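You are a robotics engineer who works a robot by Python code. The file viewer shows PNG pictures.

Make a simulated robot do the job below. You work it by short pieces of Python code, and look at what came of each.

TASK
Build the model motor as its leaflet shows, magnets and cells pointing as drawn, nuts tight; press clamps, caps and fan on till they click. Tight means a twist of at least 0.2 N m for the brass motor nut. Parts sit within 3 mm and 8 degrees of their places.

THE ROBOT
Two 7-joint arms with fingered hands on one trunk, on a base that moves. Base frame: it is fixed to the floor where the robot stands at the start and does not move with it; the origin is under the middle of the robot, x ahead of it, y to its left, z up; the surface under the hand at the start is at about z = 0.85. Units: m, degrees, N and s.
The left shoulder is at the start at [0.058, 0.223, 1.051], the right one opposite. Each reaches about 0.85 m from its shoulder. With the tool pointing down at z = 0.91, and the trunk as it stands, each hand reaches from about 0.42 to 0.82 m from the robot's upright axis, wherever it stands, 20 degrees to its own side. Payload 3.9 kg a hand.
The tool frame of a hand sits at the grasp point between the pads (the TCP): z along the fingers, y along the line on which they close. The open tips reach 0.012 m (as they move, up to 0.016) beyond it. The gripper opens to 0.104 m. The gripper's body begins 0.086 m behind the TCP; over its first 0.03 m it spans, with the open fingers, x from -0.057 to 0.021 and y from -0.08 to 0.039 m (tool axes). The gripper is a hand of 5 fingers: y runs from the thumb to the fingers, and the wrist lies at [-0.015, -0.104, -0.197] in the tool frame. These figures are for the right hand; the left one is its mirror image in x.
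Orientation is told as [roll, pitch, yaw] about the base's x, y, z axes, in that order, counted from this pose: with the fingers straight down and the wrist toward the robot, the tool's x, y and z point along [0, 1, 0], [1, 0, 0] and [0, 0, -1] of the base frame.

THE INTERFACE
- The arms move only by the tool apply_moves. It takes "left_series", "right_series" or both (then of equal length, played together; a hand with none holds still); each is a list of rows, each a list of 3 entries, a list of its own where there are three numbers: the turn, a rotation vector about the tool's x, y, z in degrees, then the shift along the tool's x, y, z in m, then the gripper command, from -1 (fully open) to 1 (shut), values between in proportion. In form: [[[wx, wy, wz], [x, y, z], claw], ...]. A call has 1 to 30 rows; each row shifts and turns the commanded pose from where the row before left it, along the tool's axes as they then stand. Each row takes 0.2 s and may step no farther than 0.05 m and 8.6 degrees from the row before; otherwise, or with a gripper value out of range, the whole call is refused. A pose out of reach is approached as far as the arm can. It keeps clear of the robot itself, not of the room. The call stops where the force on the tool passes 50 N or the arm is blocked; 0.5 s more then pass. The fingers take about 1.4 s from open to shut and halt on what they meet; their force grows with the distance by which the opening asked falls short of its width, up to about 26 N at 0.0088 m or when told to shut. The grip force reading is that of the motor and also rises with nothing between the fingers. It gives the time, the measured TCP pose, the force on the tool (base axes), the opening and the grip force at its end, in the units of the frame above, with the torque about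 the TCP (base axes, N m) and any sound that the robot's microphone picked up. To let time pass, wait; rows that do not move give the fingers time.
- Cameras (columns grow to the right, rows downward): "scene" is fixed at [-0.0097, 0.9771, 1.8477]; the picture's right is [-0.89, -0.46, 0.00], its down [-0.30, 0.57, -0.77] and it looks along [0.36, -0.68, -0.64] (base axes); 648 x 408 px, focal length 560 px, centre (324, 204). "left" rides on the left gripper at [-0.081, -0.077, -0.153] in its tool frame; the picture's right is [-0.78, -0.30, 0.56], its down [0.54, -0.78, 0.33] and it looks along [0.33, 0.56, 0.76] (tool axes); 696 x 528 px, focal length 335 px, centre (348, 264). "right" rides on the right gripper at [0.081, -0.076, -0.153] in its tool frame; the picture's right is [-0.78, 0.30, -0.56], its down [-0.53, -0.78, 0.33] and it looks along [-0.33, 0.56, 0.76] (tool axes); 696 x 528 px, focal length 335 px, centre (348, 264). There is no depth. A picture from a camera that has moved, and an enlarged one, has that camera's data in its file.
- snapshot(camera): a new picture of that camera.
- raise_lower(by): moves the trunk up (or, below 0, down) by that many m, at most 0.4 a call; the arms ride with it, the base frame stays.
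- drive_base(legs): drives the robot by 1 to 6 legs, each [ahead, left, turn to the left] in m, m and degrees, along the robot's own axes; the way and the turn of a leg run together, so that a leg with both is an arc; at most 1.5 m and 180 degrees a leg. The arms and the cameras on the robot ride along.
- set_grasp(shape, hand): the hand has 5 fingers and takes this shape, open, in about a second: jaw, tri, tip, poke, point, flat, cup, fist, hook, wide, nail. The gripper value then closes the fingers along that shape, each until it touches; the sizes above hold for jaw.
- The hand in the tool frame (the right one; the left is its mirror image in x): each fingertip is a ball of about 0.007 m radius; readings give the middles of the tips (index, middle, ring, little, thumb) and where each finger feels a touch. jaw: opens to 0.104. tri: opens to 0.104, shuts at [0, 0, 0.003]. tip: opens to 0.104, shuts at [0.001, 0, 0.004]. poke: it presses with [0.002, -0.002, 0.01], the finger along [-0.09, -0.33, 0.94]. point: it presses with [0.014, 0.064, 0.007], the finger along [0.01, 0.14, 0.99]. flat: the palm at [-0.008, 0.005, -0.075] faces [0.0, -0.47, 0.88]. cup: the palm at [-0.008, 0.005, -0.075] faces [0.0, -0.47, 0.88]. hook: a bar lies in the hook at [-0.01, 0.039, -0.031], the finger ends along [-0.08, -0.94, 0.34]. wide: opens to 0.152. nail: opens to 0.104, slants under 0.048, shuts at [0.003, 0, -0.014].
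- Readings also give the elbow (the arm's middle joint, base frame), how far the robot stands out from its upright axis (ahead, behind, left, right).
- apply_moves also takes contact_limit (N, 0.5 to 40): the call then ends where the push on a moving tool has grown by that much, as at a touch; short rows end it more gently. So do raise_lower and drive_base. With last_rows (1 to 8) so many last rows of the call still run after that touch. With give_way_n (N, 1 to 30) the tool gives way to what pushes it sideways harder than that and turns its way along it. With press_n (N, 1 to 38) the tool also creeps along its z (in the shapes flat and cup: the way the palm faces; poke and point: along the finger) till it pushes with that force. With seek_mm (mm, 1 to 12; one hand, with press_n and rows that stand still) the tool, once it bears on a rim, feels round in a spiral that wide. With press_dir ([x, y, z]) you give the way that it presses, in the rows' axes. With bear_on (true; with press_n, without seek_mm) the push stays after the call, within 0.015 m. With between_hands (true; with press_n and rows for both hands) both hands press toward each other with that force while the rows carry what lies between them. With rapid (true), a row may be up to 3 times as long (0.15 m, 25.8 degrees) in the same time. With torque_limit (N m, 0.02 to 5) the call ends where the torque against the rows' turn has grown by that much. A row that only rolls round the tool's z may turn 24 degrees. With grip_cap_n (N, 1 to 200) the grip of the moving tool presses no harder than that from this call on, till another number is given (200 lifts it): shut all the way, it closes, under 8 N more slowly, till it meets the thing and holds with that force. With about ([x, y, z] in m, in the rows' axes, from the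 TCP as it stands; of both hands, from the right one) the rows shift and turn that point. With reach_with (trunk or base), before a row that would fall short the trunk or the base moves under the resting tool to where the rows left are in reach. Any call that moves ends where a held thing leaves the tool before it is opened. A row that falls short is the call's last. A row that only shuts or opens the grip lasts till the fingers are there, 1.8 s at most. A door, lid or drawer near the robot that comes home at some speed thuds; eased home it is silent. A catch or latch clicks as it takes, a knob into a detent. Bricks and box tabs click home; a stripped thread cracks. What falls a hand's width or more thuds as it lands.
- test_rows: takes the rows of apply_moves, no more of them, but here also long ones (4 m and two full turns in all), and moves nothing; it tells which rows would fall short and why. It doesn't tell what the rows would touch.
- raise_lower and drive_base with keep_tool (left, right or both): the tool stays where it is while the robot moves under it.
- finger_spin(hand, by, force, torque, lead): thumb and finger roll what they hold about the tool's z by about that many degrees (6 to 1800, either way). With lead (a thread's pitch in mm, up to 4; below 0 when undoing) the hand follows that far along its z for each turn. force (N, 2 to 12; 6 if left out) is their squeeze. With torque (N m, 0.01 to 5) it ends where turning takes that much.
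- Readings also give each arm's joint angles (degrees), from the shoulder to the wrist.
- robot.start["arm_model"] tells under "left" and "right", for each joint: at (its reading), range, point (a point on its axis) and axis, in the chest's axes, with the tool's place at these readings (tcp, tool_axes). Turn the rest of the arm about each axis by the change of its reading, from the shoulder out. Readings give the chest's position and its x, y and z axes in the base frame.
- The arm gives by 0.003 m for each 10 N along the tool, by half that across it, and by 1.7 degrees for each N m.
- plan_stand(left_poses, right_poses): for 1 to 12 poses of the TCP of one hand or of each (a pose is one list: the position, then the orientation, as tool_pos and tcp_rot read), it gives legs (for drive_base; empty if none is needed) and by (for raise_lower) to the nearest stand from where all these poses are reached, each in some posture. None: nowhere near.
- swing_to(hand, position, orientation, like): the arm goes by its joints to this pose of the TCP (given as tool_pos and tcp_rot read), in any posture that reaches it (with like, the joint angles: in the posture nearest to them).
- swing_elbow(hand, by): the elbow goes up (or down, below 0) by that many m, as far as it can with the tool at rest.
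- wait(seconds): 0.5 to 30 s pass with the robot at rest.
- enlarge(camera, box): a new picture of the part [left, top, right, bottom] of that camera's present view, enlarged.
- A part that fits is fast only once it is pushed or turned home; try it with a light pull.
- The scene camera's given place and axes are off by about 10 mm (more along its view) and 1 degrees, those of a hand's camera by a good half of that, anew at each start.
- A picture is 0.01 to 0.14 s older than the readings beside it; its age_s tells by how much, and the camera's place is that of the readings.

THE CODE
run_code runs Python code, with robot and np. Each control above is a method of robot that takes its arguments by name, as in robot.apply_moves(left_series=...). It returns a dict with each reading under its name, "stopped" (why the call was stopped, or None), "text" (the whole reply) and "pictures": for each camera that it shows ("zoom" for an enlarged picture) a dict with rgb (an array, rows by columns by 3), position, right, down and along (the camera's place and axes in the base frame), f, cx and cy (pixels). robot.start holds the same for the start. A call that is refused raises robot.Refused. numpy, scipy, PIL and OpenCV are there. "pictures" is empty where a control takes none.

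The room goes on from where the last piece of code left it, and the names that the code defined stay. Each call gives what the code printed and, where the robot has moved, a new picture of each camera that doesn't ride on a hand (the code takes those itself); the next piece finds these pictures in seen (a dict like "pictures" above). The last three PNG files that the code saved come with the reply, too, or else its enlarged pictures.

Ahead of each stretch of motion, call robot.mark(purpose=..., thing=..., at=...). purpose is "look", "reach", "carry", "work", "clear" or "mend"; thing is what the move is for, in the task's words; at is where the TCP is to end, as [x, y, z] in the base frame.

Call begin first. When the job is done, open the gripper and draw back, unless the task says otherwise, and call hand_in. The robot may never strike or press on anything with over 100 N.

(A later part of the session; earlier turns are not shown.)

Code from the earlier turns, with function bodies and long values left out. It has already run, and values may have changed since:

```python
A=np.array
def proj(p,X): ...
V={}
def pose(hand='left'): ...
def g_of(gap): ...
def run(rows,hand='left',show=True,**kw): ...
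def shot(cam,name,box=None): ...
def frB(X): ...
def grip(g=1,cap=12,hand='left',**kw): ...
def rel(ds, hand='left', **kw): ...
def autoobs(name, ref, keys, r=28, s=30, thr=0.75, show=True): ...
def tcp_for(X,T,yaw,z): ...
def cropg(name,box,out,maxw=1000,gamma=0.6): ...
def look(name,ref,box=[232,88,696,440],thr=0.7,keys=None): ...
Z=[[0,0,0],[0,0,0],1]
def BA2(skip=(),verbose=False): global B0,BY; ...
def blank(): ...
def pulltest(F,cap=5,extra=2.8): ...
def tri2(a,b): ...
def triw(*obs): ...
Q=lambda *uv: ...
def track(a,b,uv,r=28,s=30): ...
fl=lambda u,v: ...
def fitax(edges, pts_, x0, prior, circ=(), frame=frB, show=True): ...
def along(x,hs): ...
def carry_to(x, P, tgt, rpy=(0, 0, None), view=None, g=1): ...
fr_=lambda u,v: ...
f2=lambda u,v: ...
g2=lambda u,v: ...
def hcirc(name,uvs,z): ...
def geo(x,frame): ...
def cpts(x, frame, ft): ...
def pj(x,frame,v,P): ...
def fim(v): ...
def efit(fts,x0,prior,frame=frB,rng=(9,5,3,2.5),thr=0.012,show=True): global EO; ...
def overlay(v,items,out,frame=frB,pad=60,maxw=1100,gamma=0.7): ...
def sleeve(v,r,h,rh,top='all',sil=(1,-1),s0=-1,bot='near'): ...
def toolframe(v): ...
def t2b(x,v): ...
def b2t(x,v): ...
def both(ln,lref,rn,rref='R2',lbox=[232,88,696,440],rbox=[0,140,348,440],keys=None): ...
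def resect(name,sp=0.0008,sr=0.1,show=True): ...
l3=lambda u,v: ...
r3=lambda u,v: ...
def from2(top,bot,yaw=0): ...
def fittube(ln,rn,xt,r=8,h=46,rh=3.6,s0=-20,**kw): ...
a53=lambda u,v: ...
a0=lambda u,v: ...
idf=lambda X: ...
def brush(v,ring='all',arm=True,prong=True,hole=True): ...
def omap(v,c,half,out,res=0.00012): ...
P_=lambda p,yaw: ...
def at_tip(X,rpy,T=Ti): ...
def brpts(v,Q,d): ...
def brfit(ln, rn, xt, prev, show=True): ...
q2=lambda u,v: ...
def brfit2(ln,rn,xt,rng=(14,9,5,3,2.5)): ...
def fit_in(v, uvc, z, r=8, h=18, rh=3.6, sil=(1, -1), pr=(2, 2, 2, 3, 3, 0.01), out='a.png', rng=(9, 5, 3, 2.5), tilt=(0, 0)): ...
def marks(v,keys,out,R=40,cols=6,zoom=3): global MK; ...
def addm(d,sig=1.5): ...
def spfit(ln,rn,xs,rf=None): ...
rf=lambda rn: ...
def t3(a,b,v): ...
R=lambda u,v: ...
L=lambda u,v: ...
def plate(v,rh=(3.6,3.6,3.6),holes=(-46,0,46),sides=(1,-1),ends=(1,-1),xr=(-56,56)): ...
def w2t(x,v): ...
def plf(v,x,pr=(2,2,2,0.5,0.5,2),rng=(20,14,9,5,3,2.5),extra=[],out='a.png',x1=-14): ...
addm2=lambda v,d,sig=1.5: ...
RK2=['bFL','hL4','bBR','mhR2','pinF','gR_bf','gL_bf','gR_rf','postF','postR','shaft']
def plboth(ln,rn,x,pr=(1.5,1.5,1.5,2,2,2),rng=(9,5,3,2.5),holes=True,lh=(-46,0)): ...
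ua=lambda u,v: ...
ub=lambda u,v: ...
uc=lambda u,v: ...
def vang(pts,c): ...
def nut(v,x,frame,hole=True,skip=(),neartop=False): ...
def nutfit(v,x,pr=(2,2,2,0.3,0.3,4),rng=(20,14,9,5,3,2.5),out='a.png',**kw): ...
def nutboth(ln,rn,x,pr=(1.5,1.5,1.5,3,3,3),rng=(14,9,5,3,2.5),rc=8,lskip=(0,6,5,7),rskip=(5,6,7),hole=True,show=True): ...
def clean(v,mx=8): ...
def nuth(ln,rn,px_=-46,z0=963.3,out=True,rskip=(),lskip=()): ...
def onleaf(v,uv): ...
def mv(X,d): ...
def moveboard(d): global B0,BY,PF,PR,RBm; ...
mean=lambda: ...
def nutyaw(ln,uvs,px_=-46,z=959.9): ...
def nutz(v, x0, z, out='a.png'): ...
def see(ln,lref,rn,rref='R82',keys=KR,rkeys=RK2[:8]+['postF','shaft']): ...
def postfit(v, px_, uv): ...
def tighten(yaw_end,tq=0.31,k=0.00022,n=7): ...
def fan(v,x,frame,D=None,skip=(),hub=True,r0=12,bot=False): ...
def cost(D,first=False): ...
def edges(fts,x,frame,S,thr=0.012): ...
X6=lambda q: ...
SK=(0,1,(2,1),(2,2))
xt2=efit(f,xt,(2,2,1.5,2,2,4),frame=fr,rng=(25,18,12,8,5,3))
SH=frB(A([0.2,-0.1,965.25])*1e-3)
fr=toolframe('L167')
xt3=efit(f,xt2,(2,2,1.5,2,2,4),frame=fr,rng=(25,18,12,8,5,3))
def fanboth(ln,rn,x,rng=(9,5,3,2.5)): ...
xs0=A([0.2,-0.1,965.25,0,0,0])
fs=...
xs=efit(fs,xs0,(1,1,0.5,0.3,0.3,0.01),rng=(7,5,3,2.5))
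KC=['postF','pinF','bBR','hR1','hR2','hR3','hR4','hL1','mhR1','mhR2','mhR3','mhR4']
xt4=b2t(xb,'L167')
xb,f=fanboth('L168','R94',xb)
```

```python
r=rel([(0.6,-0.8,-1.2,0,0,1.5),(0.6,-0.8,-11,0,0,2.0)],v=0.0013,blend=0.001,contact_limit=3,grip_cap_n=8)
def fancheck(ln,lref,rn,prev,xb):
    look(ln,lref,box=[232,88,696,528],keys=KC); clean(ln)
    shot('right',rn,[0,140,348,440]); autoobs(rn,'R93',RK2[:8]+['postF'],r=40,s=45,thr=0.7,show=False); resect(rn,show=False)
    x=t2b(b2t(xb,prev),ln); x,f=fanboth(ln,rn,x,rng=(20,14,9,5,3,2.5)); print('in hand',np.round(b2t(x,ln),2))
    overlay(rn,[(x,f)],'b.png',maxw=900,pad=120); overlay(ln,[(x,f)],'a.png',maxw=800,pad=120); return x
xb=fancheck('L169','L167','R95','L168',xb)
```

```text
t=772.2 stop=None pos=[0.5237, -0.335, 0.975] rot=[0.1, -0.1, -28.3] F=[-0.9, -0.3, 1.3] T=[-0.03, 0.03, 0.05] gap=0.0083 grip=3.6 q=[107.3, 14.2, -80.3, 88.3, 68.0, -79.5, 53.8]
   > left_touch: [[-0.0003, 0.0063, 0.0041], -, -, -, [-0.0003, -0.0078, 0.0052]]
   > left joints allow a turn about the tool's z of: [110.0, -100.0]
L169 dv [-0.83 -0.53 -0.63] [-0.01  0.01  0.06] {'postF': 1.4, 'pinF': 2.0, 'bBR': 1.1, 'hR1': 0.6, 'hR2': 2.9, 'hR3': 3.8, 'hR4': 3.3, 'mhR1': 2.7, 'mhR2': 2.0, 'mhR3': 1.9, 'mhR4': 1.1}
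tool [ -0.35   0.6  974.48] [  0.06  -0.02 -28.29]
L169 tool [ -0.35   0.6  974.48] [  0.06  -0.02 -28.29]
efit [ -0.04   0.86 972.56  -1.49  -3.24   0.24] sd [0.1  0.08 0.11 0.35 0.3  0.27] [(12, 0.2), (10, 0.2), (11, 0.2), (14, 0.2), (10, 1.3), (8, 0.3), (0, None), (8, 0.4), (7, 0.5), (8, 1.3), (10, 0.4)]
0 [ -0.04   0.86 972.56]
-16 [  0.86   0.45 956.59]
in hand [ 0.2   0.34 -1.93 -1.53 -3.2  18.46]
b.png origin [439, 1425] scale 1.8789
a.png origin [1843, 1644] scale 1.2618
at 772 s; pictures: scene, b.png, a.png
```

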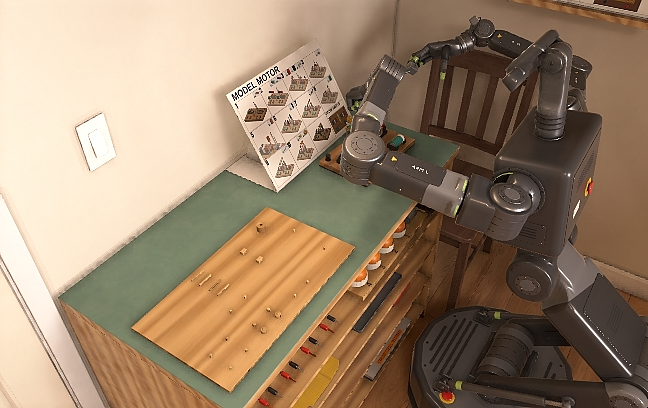

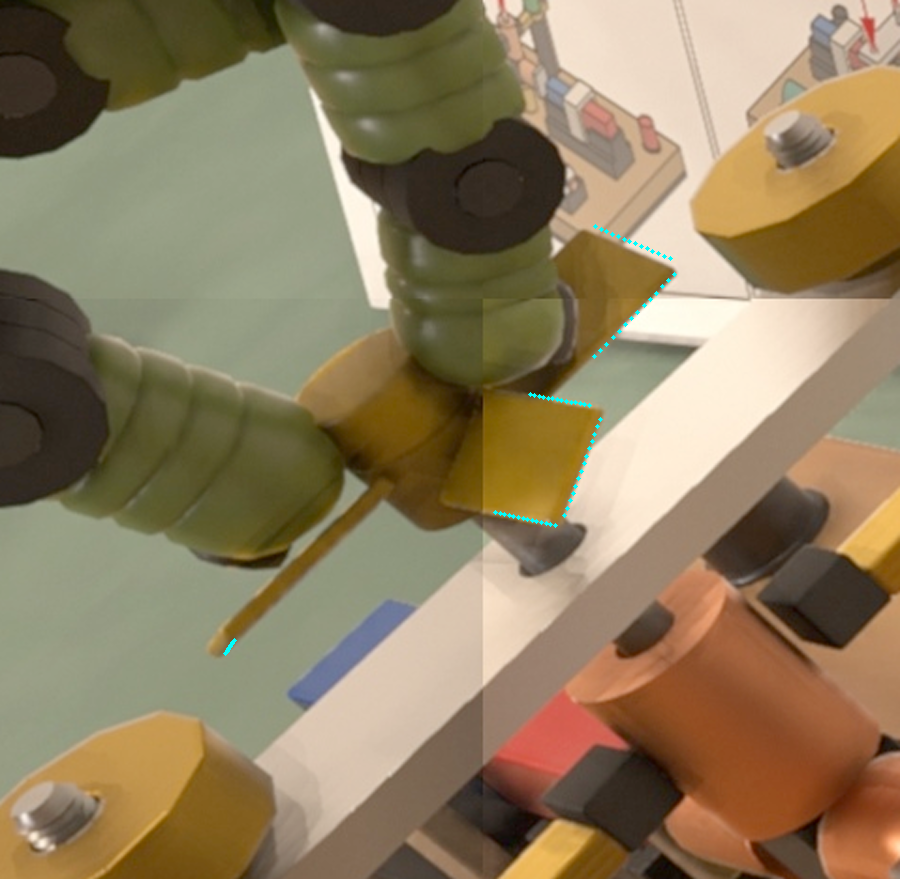

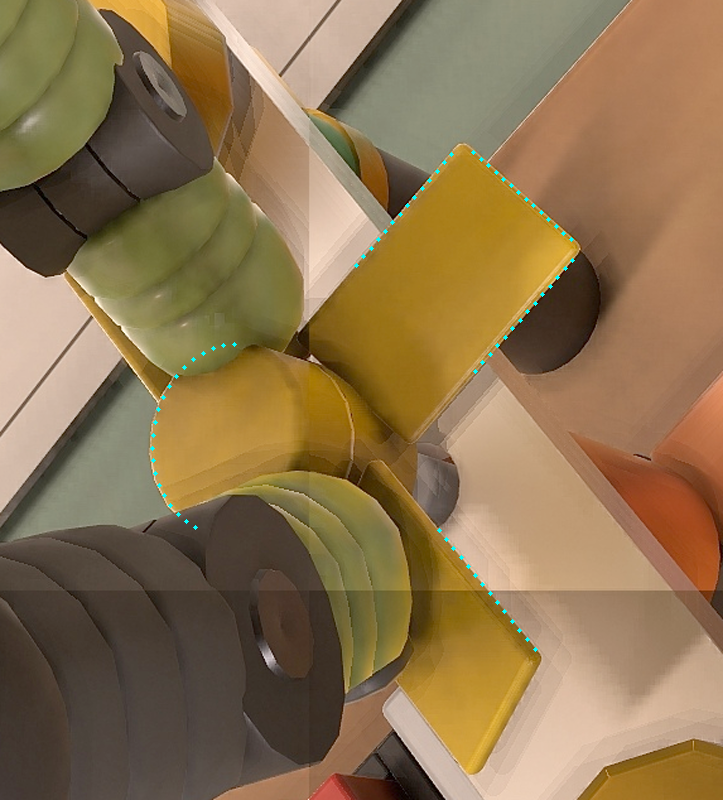

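```python
x_=A([0.1,0.3,973.2,0,0,0.]); x_,f=fanboth('L169','R95',x_,rng=(7,5,3,2.5))
x=pose(); robot.mark(purpose='work',thing='yellow fan',at=[float(x[0]),float(x[1]),float(x[2]-0.001)])
r=run([Z]*6,press_n=13,grip_cap_n=20); mean()
xb=fancheck('L170','L167','R96','L169',x_)
```

```text
efit [ -0.25   0.63 973.24  -0.12  -1.17   1.39] sd [0.08 0.07 0.1  0.31 0.23 0.2 ] [(14, 0.1), (12, 0.5), (13, 0.1), (11, 0.3), (11, 0.5), (12, 0.1), (9, 0.4), (9, 0.3), (7, 0.7), (9, 1.1), (11, 0.2)]
0 [ -0.25   0.63 973.24]
-16 [  0.07   0.61 957.24]
t=773.6 stop=None pos=[0.5251, -0.3355, 0.9745] rot=[0.0, -0.2, -28.5] F=[-1.4, -0.9, 12.5] T=[0.13, 0.15, -0.05] gap=0.0067 grip=19.9 q=[106.9, 14.1, -80.3, 88.1, 67.7, -79.1, 53.6]
   > left_touch: [[0.0009, 0.0068, 0.0038], -, -, -, [0.0016, -0.0097, 0.0069]]
   > left joints allow a turn about the tool's z of: [110.0, -100.0]
   > heard: snap
['left_mean force: [-1.35, 0.48, 10.16]'] [[-0.0003, 0.0103, 0.0039], [0.0081, -0.0019, -0.0588], [0.0264, -0.0035, -0.0653], [0.0365, -0.0052, -0.0709], [0.0008, -0.0108, 0.0026]]
L170 dv [-0.43  0.05  0.36] [0.03 0.01 0.03] {'postF': 1.2, 'pinF': 2.2, 'bBR': 0.9, 'hR1': 0.5, 'hR2': 3.0, 'hR3': 3.9, 'hR4': 3.2, 'mhR1': 2.8, 'mhR2': 1.9, 'mhR3': 2.0, 'mhR4': 1.2}
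tool [ -0.81  -0.74 972.87] [ -0.04  -0.13 -28.42]
L170 tool [ -0.81  -0.74 972.87] [ -0.04  -0.13 -28.42]
efit [ -0.18   1.13 971.66  -1.59  -2.88   0.87] sd [0.09 0.08 0.11 0.33 0.33 0.24] [(12, 0.1), (11, 0.3), (11, 0.1), (10, 0.1), (11, 1.4), (10, 0.4), (0, None), (7, 0.3), (4, 0.4), (5, 0.7), (11, 0.3)]
0 [ -0.18   1.13 971.66]
-16 [  0.63   0.7  955.69]
in hand [ 0.    1.98 -1.21 -1.51 -2.78 19.22]
b.png origin [444, 1427] scale 1.8828
a.png origin [1826, 1651] scale 1.2638
at 774 s; pictures: scene, b.png, a.png
```

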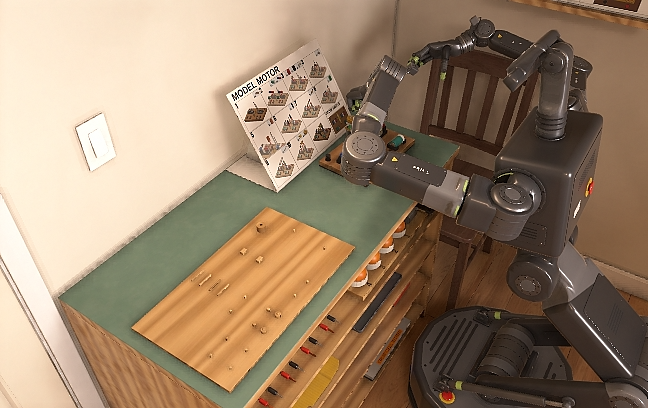

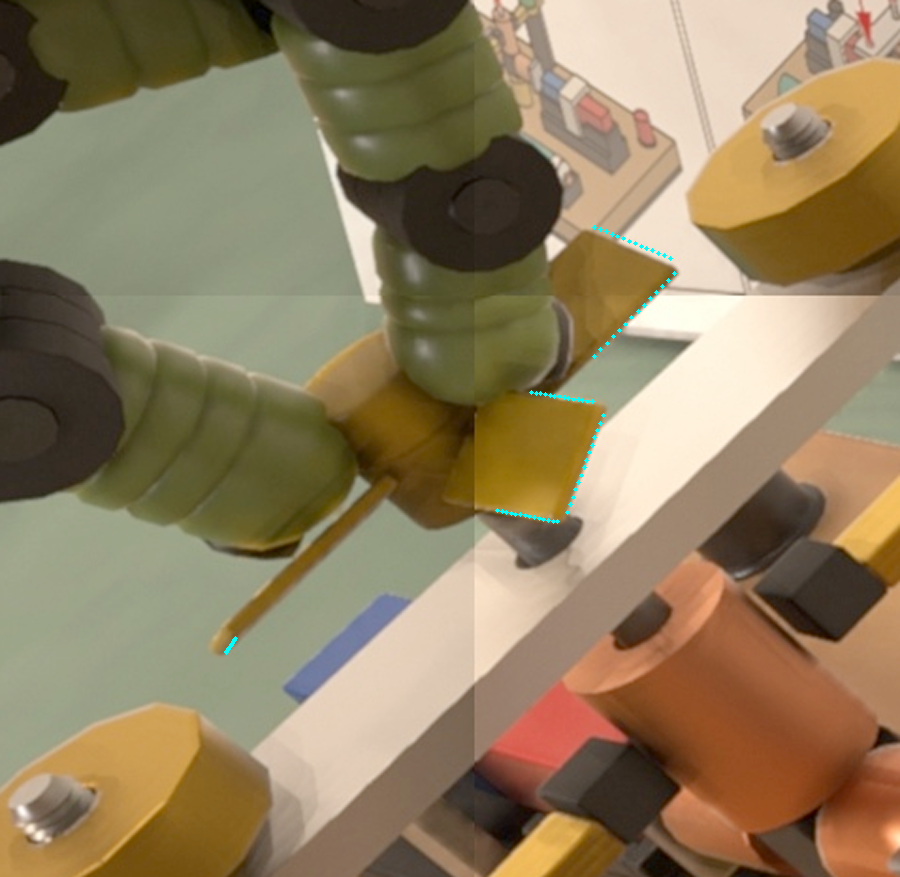

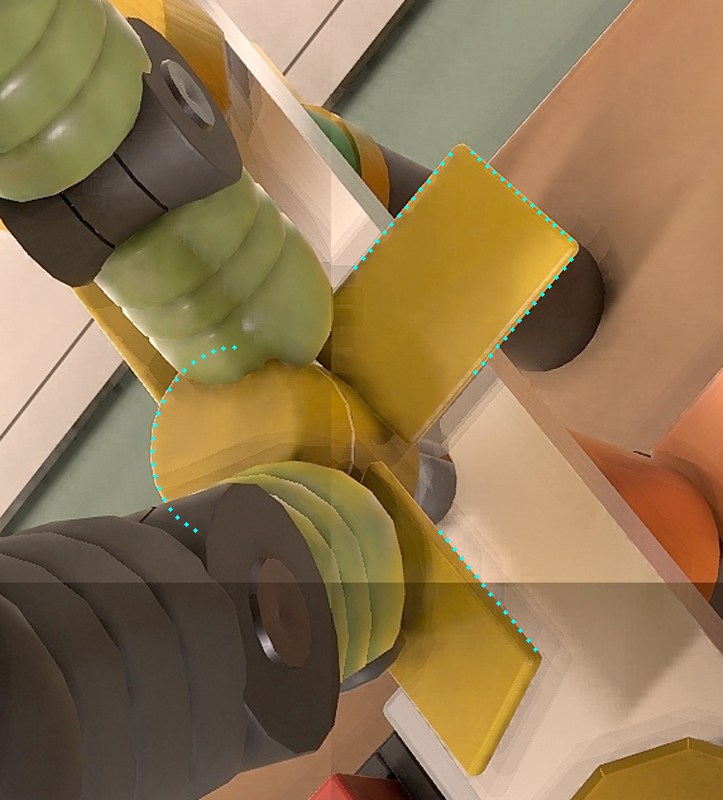

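```python
r=run([[[0,0,0],[0,0,-0.0025],1]]*3+[Z,Z],grip_cap_n=8); mean()
shot('right','R97',[0,140,348,440])
u,v=proj(V['R97'],SH+[0,0,-0.02])[0]
for n,o in (('R96','a.png'),('R97','b.png')): cropg(n,[u-300,v-260,u+300,v+260],o,maxw=900,gamma=0.7)
```

```text
t=775.1 stop=None pos=[0.5251, -0.3363, 0.9732] rot=[0.1, -0.1, -28.3] F=[-0.5, 0.0, 1.7] T=[0.01, 0.02, -0.03] gap=0.008 grip=4.2 q=[107.1, 14.2, -80.1, 88.2, 67.8, -79.5, 53.5]
   > left_touch: [[0.0015, 0.0063, 0.004], -, -, -, [-0.0005, -0.0079, 0.0064]]
   > left joints allow a turn about the tool's z of: [110.0, -100.0]
['left_mean force: [-0.39, -0.52, 1.51]'] [[-0.0016, 0.0115, 0.0044], [0.008, -0.0035, -0.057], [0.0264, -0.005, -0.0641], [0.0372, -0.0057, -0.0695], [-0.0021, -0.0122, 0.0029]]
a.png origin [438, 1459] scale 1.5
b.png origin [438, 1459] scale 1.5
at 775 s; pictures: scene, a.png, b.png
```

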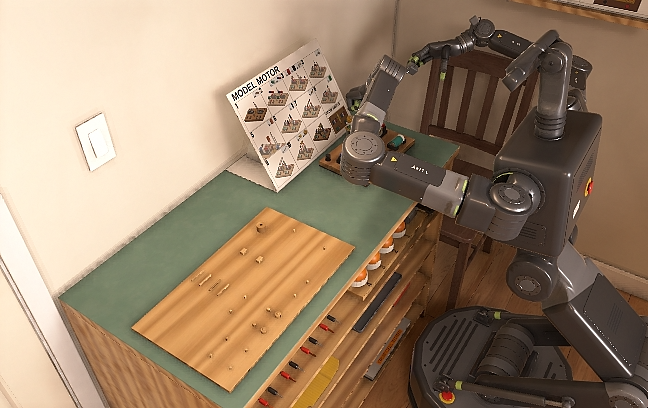

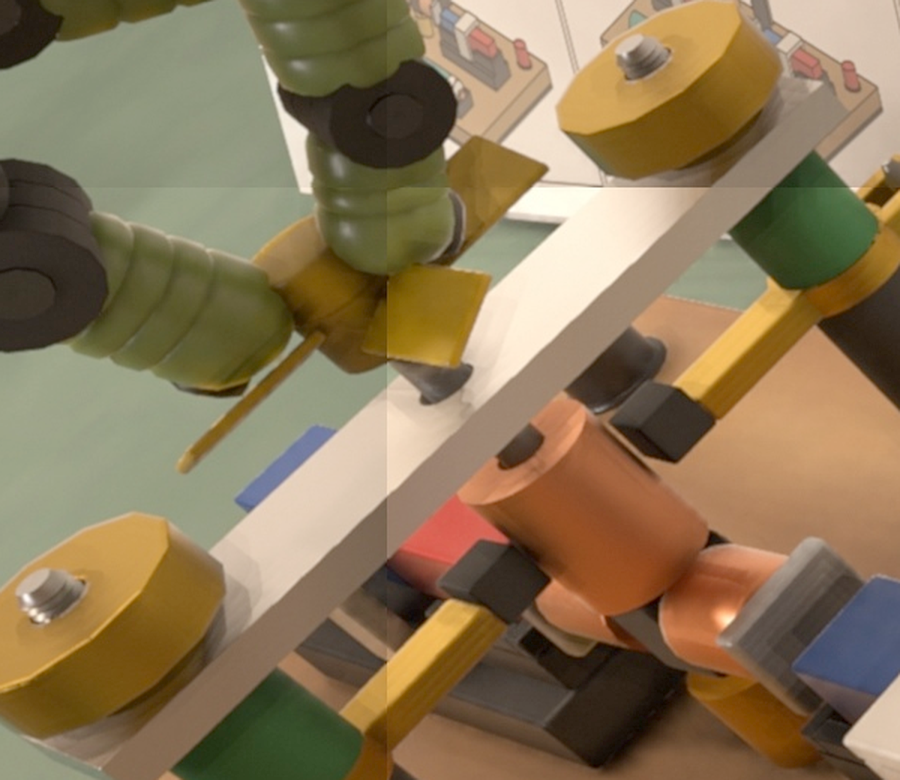

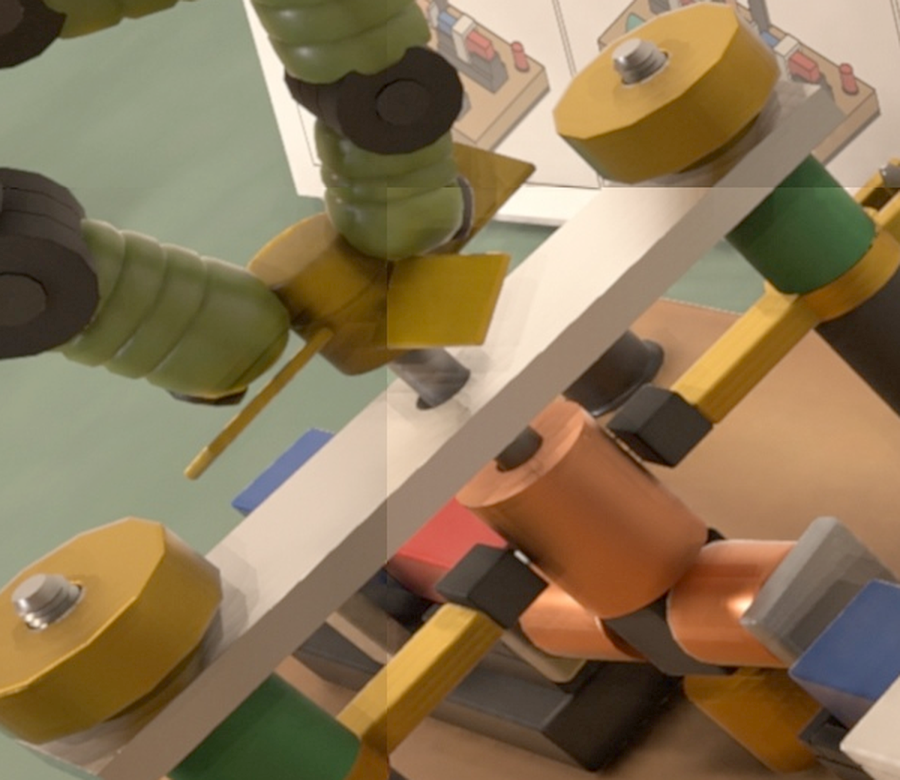

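```python
look('L171','L167',box=[232,88,696,528],keys=KC); clean('L171')
autoobs('R97','R93',RK2[:8]+['postF'],r=40,s=45,thr=0.7,show=False); resect('R97',show=False)
x1,f=fanboth('L171','R97',A([0,0,972.5,0,0,11.]),rng=(14,9,5,3,2.5))
x0_,f0=fanboth('L170','R96',A([0,0.3,972.4,0,0,1.5]),rng=(7,5,3,2.5))
overlay('L171',[(x1,f)],'a.png',maxw=800,pad=120)
for n,o in (('L167','b.png'),('L171','c.png')):
    u,v=proj(V[n],frB(A([0,-18,912])*1e-3))[0]; cropg(n,[u-300,v-260,u+300,v+260],o,maxw=900,gamma=0.7)
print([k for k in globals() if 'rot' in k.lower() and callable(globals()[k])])
```

```text
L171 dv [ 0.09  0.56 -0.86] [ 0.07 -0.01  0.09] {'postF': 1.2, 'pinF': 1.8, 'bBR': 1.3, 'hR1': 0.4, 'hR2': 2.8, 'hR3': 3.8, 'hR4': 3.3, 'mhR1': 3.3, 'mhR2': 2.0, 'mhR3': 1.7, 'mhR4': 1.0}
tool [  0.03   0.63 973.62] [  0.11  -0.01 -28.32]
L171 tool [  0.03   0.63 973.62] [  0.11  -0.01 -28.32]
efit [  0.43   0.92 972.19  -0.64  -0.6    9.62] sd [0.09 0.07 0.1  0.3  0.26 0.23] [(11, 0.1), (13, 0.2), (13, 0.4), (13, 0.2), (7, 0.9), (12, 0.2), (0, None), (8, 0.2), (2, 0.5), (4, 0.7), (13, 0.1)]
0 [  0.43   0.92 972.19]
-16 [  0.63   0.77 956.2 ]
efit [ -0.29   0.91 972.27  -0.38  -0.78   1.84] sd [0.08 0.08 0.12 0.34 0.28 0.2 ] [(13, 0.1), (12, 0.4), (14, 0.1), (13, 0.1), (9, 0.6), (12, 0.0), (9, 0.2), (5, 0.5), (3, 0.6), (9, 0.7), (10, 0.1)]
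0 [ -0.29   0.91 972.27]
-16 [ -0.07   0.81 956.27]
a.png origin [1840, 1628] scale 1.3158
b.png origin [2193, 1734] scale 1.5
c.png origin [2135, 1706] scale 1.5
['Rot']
at 775 s; pictures: a.png, b.png, c.png
```

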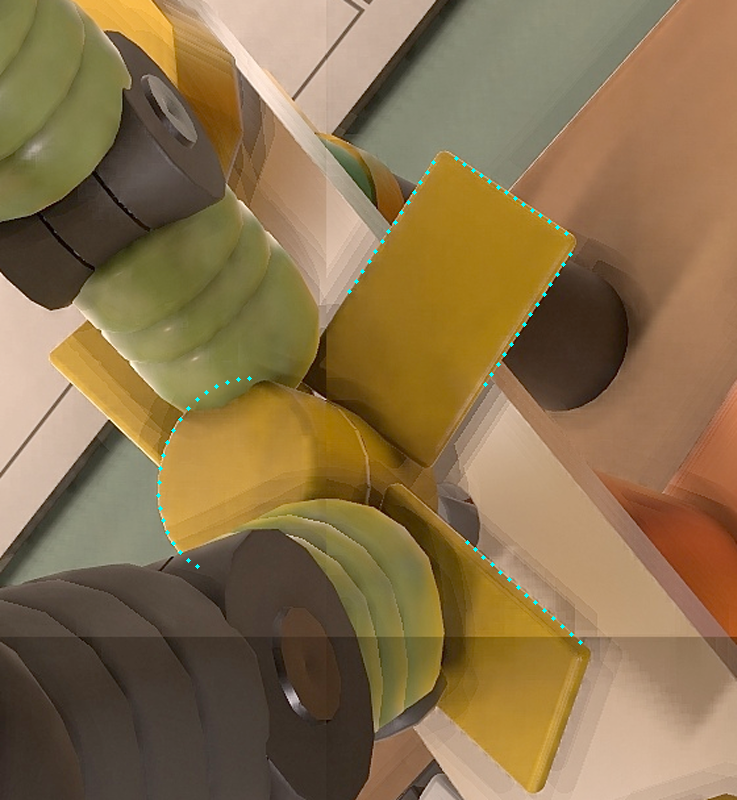

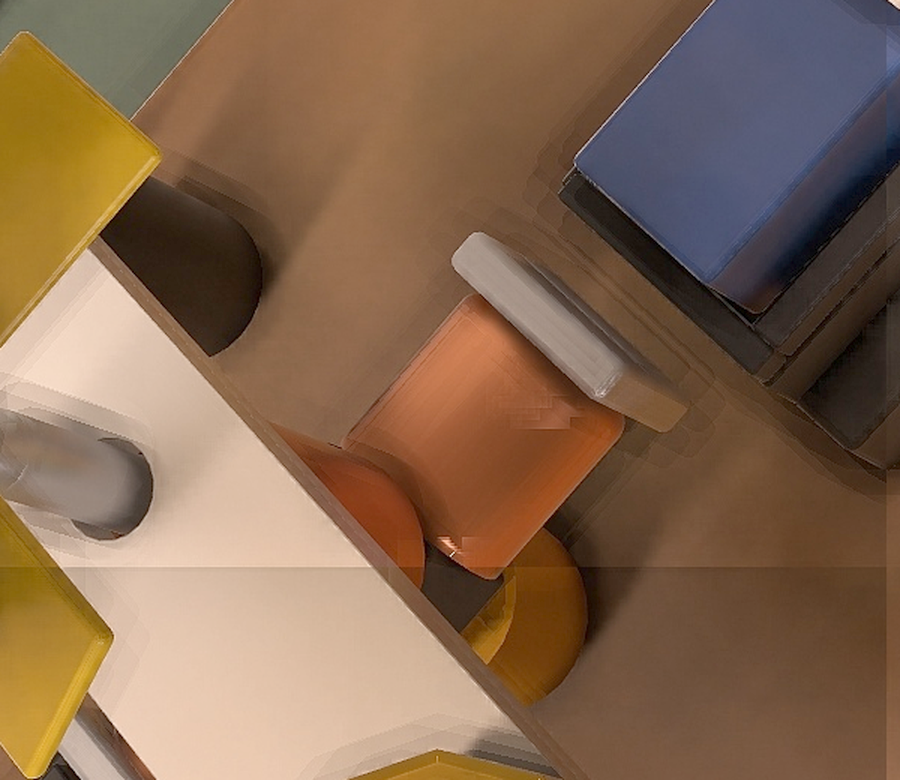

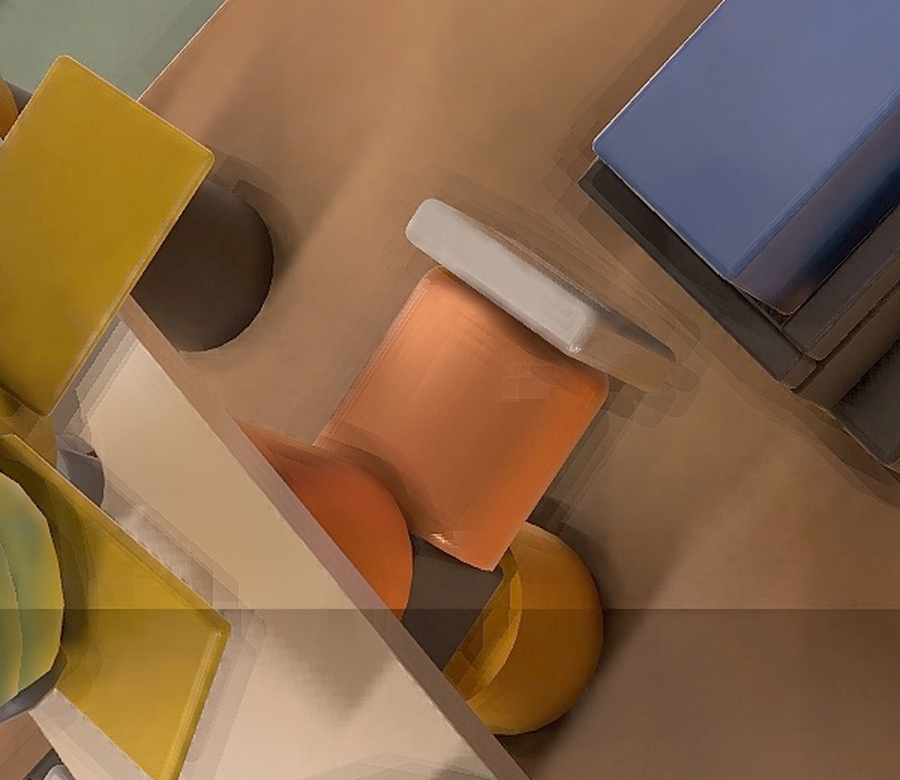

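```python
r=run([[[0,0,0],[0,0,-0.0016],1]]*3+[Z,Z],grip_cap_n=8); mean()
shot('right','R98',[0,140,348,440])
u,v=proj(V['R98'],SH+[0,0,-0.02])[0]
cropg('R98',[u-300,v-260,u+300,v+260],'b.png',maxw=900,gamma=0.7)
```

```text
t=776.4 stop=None pos=[0.5256, -0.3346, 0.9776] rot=[0.1, -0.1, -28.3] F=[0.2, -0.7, -1.6] T=[0.0, 0.0, 0.01] gap=0.0098 grip=3.5 q=[107.3, 14.2, -79.8, 88.1, 68.0, -79.8, 53.4]
   > left_touch: [[0.0002, 0.0086, 0.0037], -, -, -, [0.0005, -0.0066, 0.0031]]
   > left joints allow a turn about the tool's z of: [110.0, -100.0]
['left_mean force: [-0.48, -0.87, -1.47]'] [[-0.0016, 0.0115, 0.0044], [0.0077, -0.0032, -0.0549], [0.0247, -0.005, -0.0619], [0.036, -0.0068, -0.0677], [-0.0021, -0.0122, 0.0029]]
b.png origin [442, 1463] scale 1.5
at 776 s; pictures: scene, b.png
```

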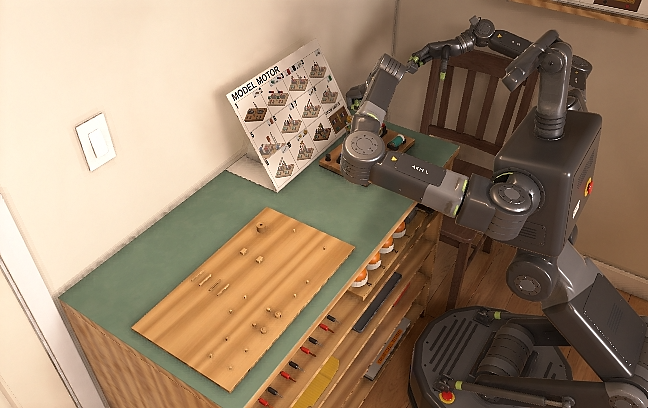

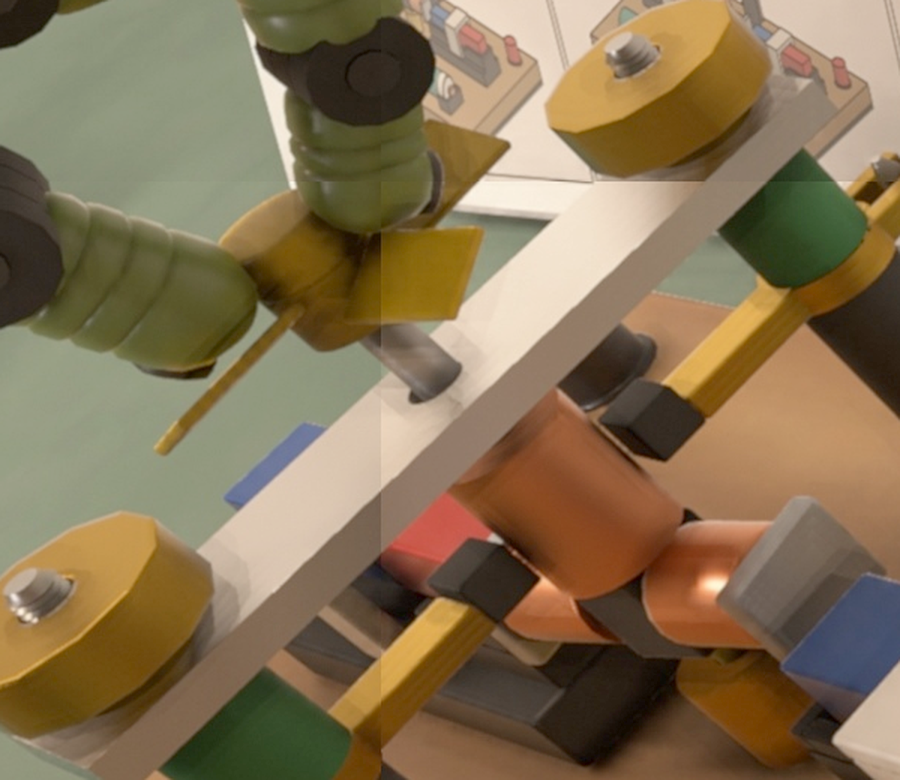

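```python
r=rel([(-0.3,-0.6,-2.0,0,0,-9.5),(-0.3,-0.6,-5.0,0,0,-9.5)],v=0.0012,w=2.5,blend=0.001,contact_limit=3.2,grip_cap_n=8)
look('L172','L167',box=[232,88,696,528],keys=KC); clean('L172')
shot('right','R99',[0,140,348,440]); autoobs('R99','R93',RK2[:8]+['postF'],r=40,s=45,thr=0.7,show=False); resect('R99',show=False)
x1,f=fanboth('L172','R99',A([0,0.3,972.3,0,0,1.]),rng=(14,9,5,3,2.5))
overlay('L172',[(x1,f)],'a.png',maxw=800,pad=120)
u,v=proj(V['R99'],SH+[0,0,-0.02])[0]; cropg('R99',[u-300,v-260,u+300,v+260],'b.png',maxw=900,gamma=0.7)
```

```text
t=778.2 stop=None pos=[0.5237, -0.3374, 0.9756] rot=[0.1, -0.2, -37.3] F=[-0.4, 0.4, -0.3] T=[0.02, 0.04, -0.05] gap=0.0107 grip=3.8 q=[105.6, 15.4, -78.3, 87.8, 70.7, -76.1, 43.3]
   > left_touch: [[0.0013, 0.007, 0.0044], -, -, -, [-0.0003, -0.0081, 0.0055]]
   > left joints allow a turn about the tool's z of: [100.0, -110.0]
L172 dv [ 0.38  0.31 -1.19] [0.09 0.01 0.02] {'postF': 0.6, 'pinF': 0.6, 'bBR': 1.2, 'hR1': 1.7, 'hR2': 4.5, 'hR3': 4.0, 'hR4': 2.7, 'mhR2': 7.0, 'mhR3': 1.8, 'mhR4': 1.5}
tool [ -0.59  -1.33 973.46] [  0.11  -0.07 -37.26]
L172 tool [ -0.59  -1.33 973.46] [  0.11  -0.07 -37.26]
efit [  0.14  -0.19 972.03  -0.88  -1.76  -2.85] sd [0.09 0.07 0.11 0.35 0.3  0.23] [(12, 0.2), (14, 0.5), (13, 0.2), (11, 0.1), (7, 0.7), (10, 0.4), (1, 1.9), (9, 0.3), (8, 0.6), (9, 0.3), (11, 0.3)]
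0 [  0.14  -0.19 972.03]
-16 [  0.62  -0.46 956.04]
a.png origin [1833, 1639] scale 1.2924
b.png origin [441, 1460] scale 1.5
at 778 s; pictures: scene, a.png, b.png
```

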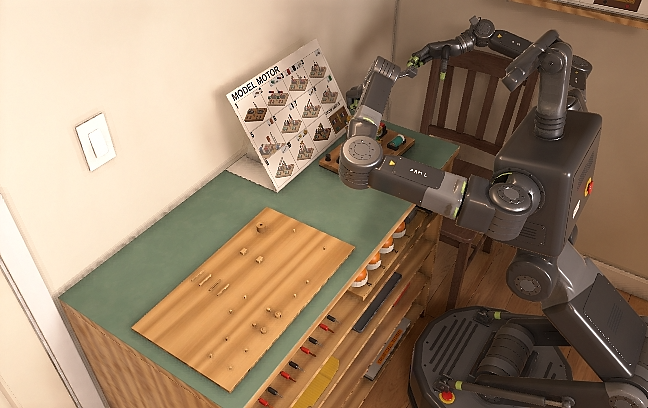

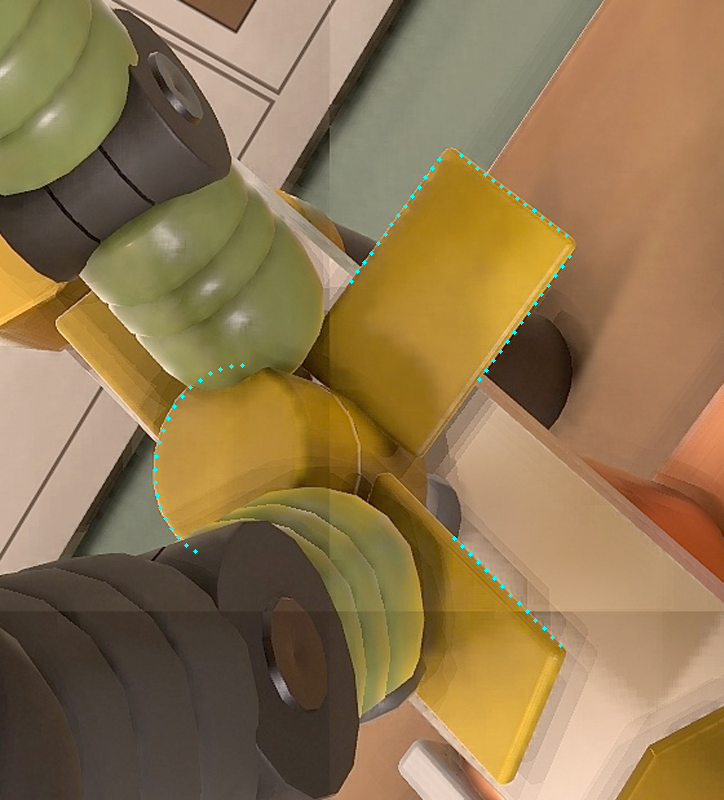

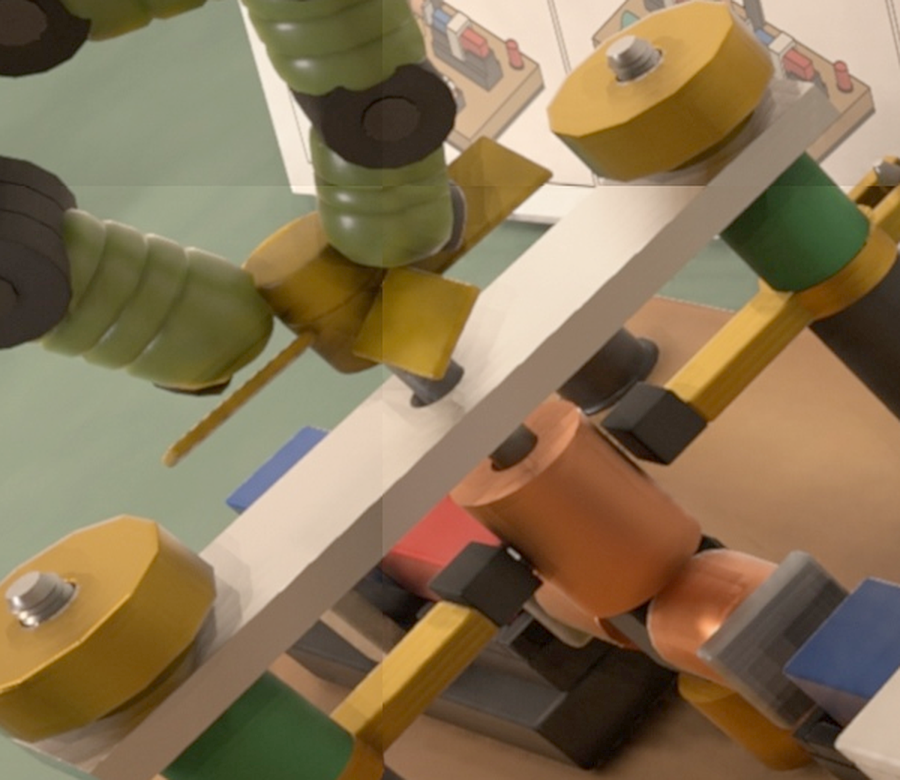

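```python
x=pose(); robot.mark(purpose='clear',thing='yellow fan',at=[float(x[0]),float(x[1]),1.03])
grip(g_of(0.028),8)
r=rel([(0,0,14,0,0,0,g_of(0.034)),(0,0,55,0,0,0,g_of(0.09))],v=0.012,blend=0.01,hold=1)
look('L173','L167',box=[116,88,696,528],keys=KC); clean('L173')
shot('right','R100',[0,140,348,440]); autoobs('R100','R93',RK2[:8]+['postF'],r=40,s=45,thr=0.7,show=False); resect('R100',show=False)
f=fan('L173',x1,frB)+fan('R100',x1,frB,skip=(1,(2,0),(2,1)),hub='far')
x2=efit(f,A([0,0,972.1,0,0,-2.5]),(1.5,1.5,1.5,2,2,5),rng=(14,9,5,3,2.5))
overlay('L173',[(x2,f)],'a.png',maxw=800,pad=150)
u,v=proj(V['R100'],SH+[0,0,-0.04])[0]; cropg('R100',[u-550,v-450,u+650,v+600],'b.png',maxw=1300,gamma=0.7)
```

```text
t=779.8 stop=None pos=[0.5237, -0.3375, 0.9751] rot=[0.1, -0.2, -37.3] F=[0.1, 0.4, -0.2] T=[-0.01, 0.02, -0.03] gap=0.0282 grip=0.1 q=[105.6, 15.4, -78.3, 87.8, 70.7, -76.0, 43.3]
   > left joints allow a turn about the tool's z of: [100.0, -110.0]
t=781.8 stop=None pos=[0.5236, -0.337, 1.0286] rot=[0.0, -0.1, -37.8] F=[-0.1, 0.0, 0.1] T=[0.0, -0.01, -0.01] gap=0.0913 grip=0.0 q=[110.3, 14.0, -75.6, 83.5, 75.5, -79.5, 39.8]
   > left joints allow a turn about the tool's z of: [90.0, -100.0]
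L173 dv [ 0.33  0.72 -1.12] [ 0.16 -0.03  0.06] {'postF': 0.6, 'bBR': 1.6, 'hR1': 1.5, 'hR2': 4.5, 'hR3': 2.4, 'hR4': 1.6, 'mhR2': 1.0, 'mhR3': 1.1}
tool [  -1.63   -1.1  1028.08] [  0.17  -0.03 -37.72]
L173 tool [  -1.63   -1.1  1028.08] [  0.17  -0.03 -37.72]
efit [ -0.21  -0.53 972.49   0.29  -0.29  -2.12] sd [0.06 0.06 0.09 0.2  0.18 0.11] [(8, 1.7), (7, 0.6), (13, 0.4), (11, 0.4), (12, 0.1), (10, 0.5), (10, 0.1), (7, 1.0), (12, 0.6), (13, 0.4), (12, 0.5), (11, 0.1), (18, 0.4), (7, 1.1), (10, 0.3), (12, 0.1), (8, 0.4), (5, 0.5), (11, 0.6), (11, 0.0), (5, 1.0)]
a.png origin [2008, 1726] scale 1.1236
b.png origin [261, 1335] scale 1.0833
at 782 s; pictures: scene, a.png, b.png
```

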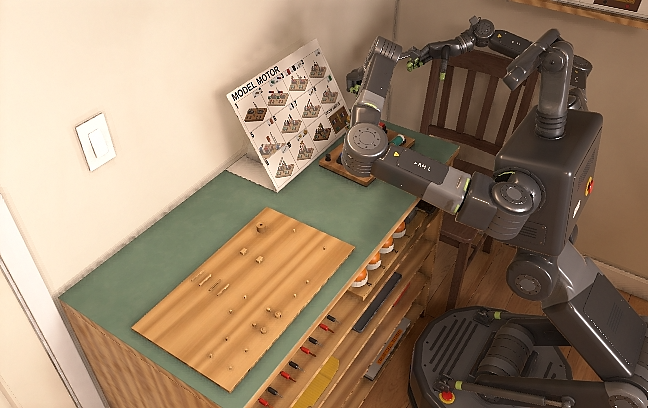

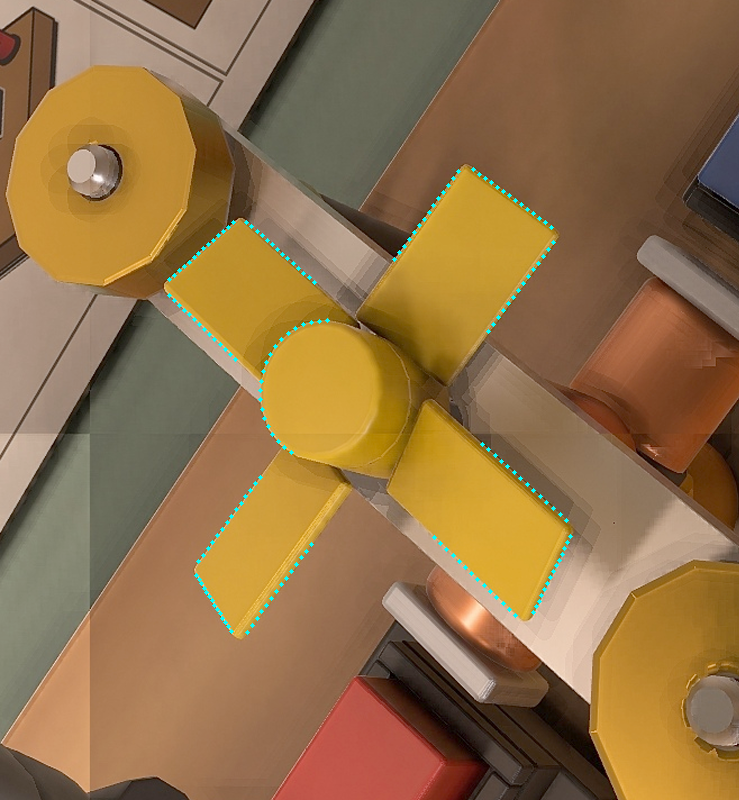

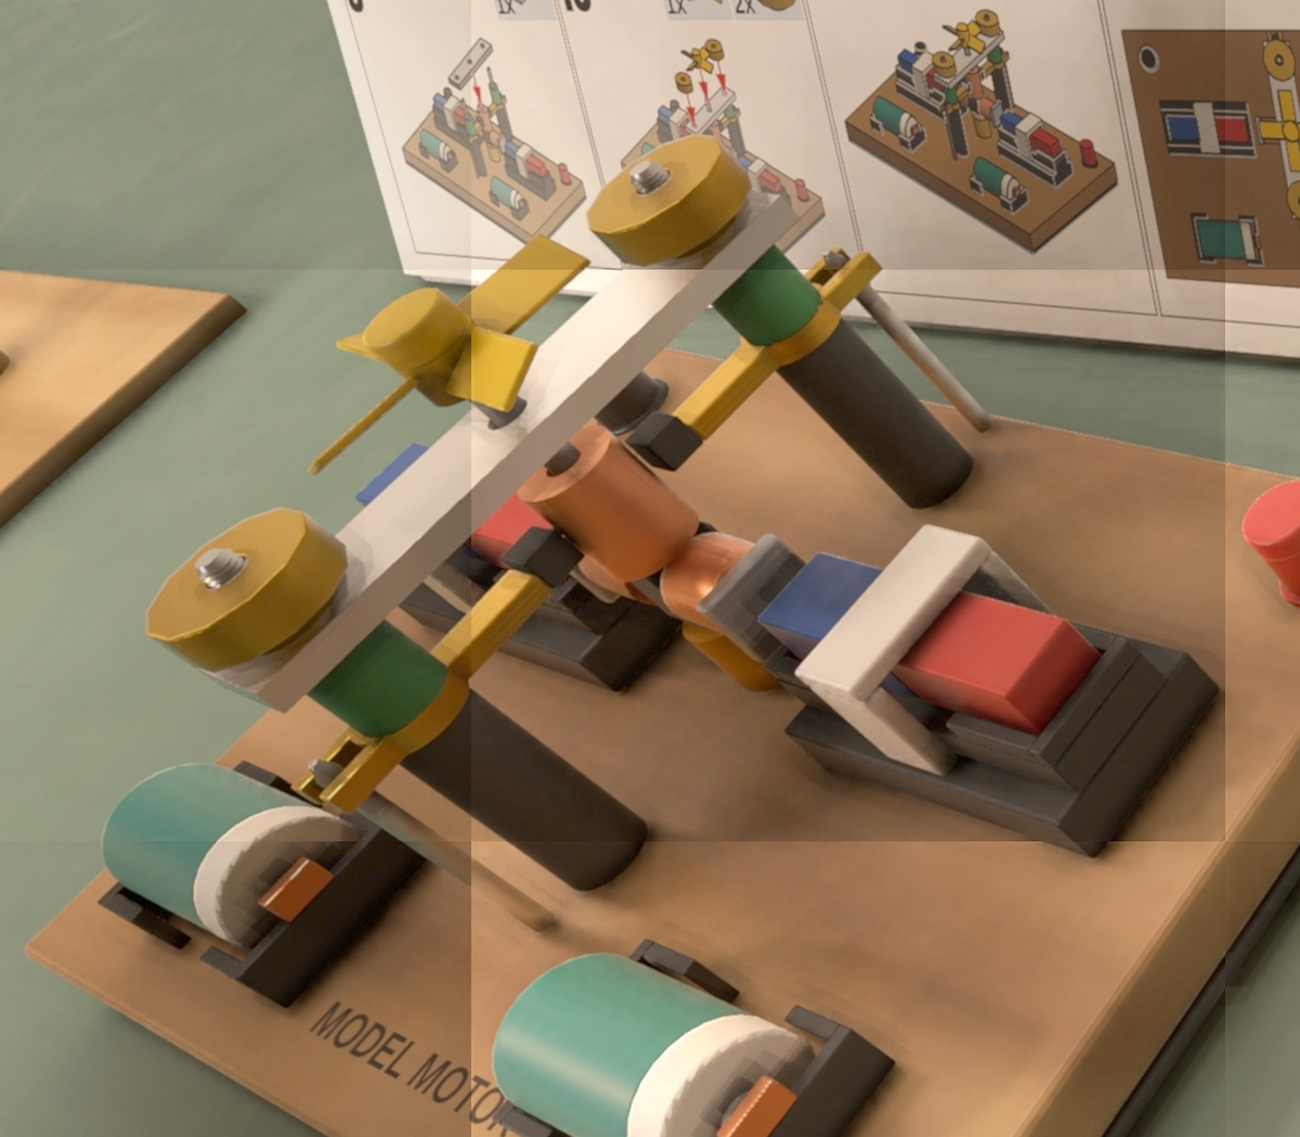

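```python
cropg('L173',[696,528,4176,3168],'a.png',maxw=1500,gamma=0.7)
cropg('R100',[980,1290,1750,1680],'c.png',maxw=1400,gamma=0.9)
xF=nuth('L173','R100',px_=-46,z0=960.1,out=False); xR=nuth('L173','R100',px_=46,z0=960.1,out=False)
print('front nut earlier'); _=nuth('L167','R93',px_=-46,z0=960.1,out=False)
```

```text
a.png origin [696, 528] scale 0.431
c.png origin [980, 1290] scale 1.8182
nut [-46.03  -0.31 960.32  -0.17   0.03   3.  ] 283
nut [ 46.17   0.01 960.16   0.59  -0.67  -0.28] 274
front nut earlier
nut [-46.04  -0.33 960.29  -0.17   0.09   3.28] 267
at 782 s; pictures: a.png, c.png
```

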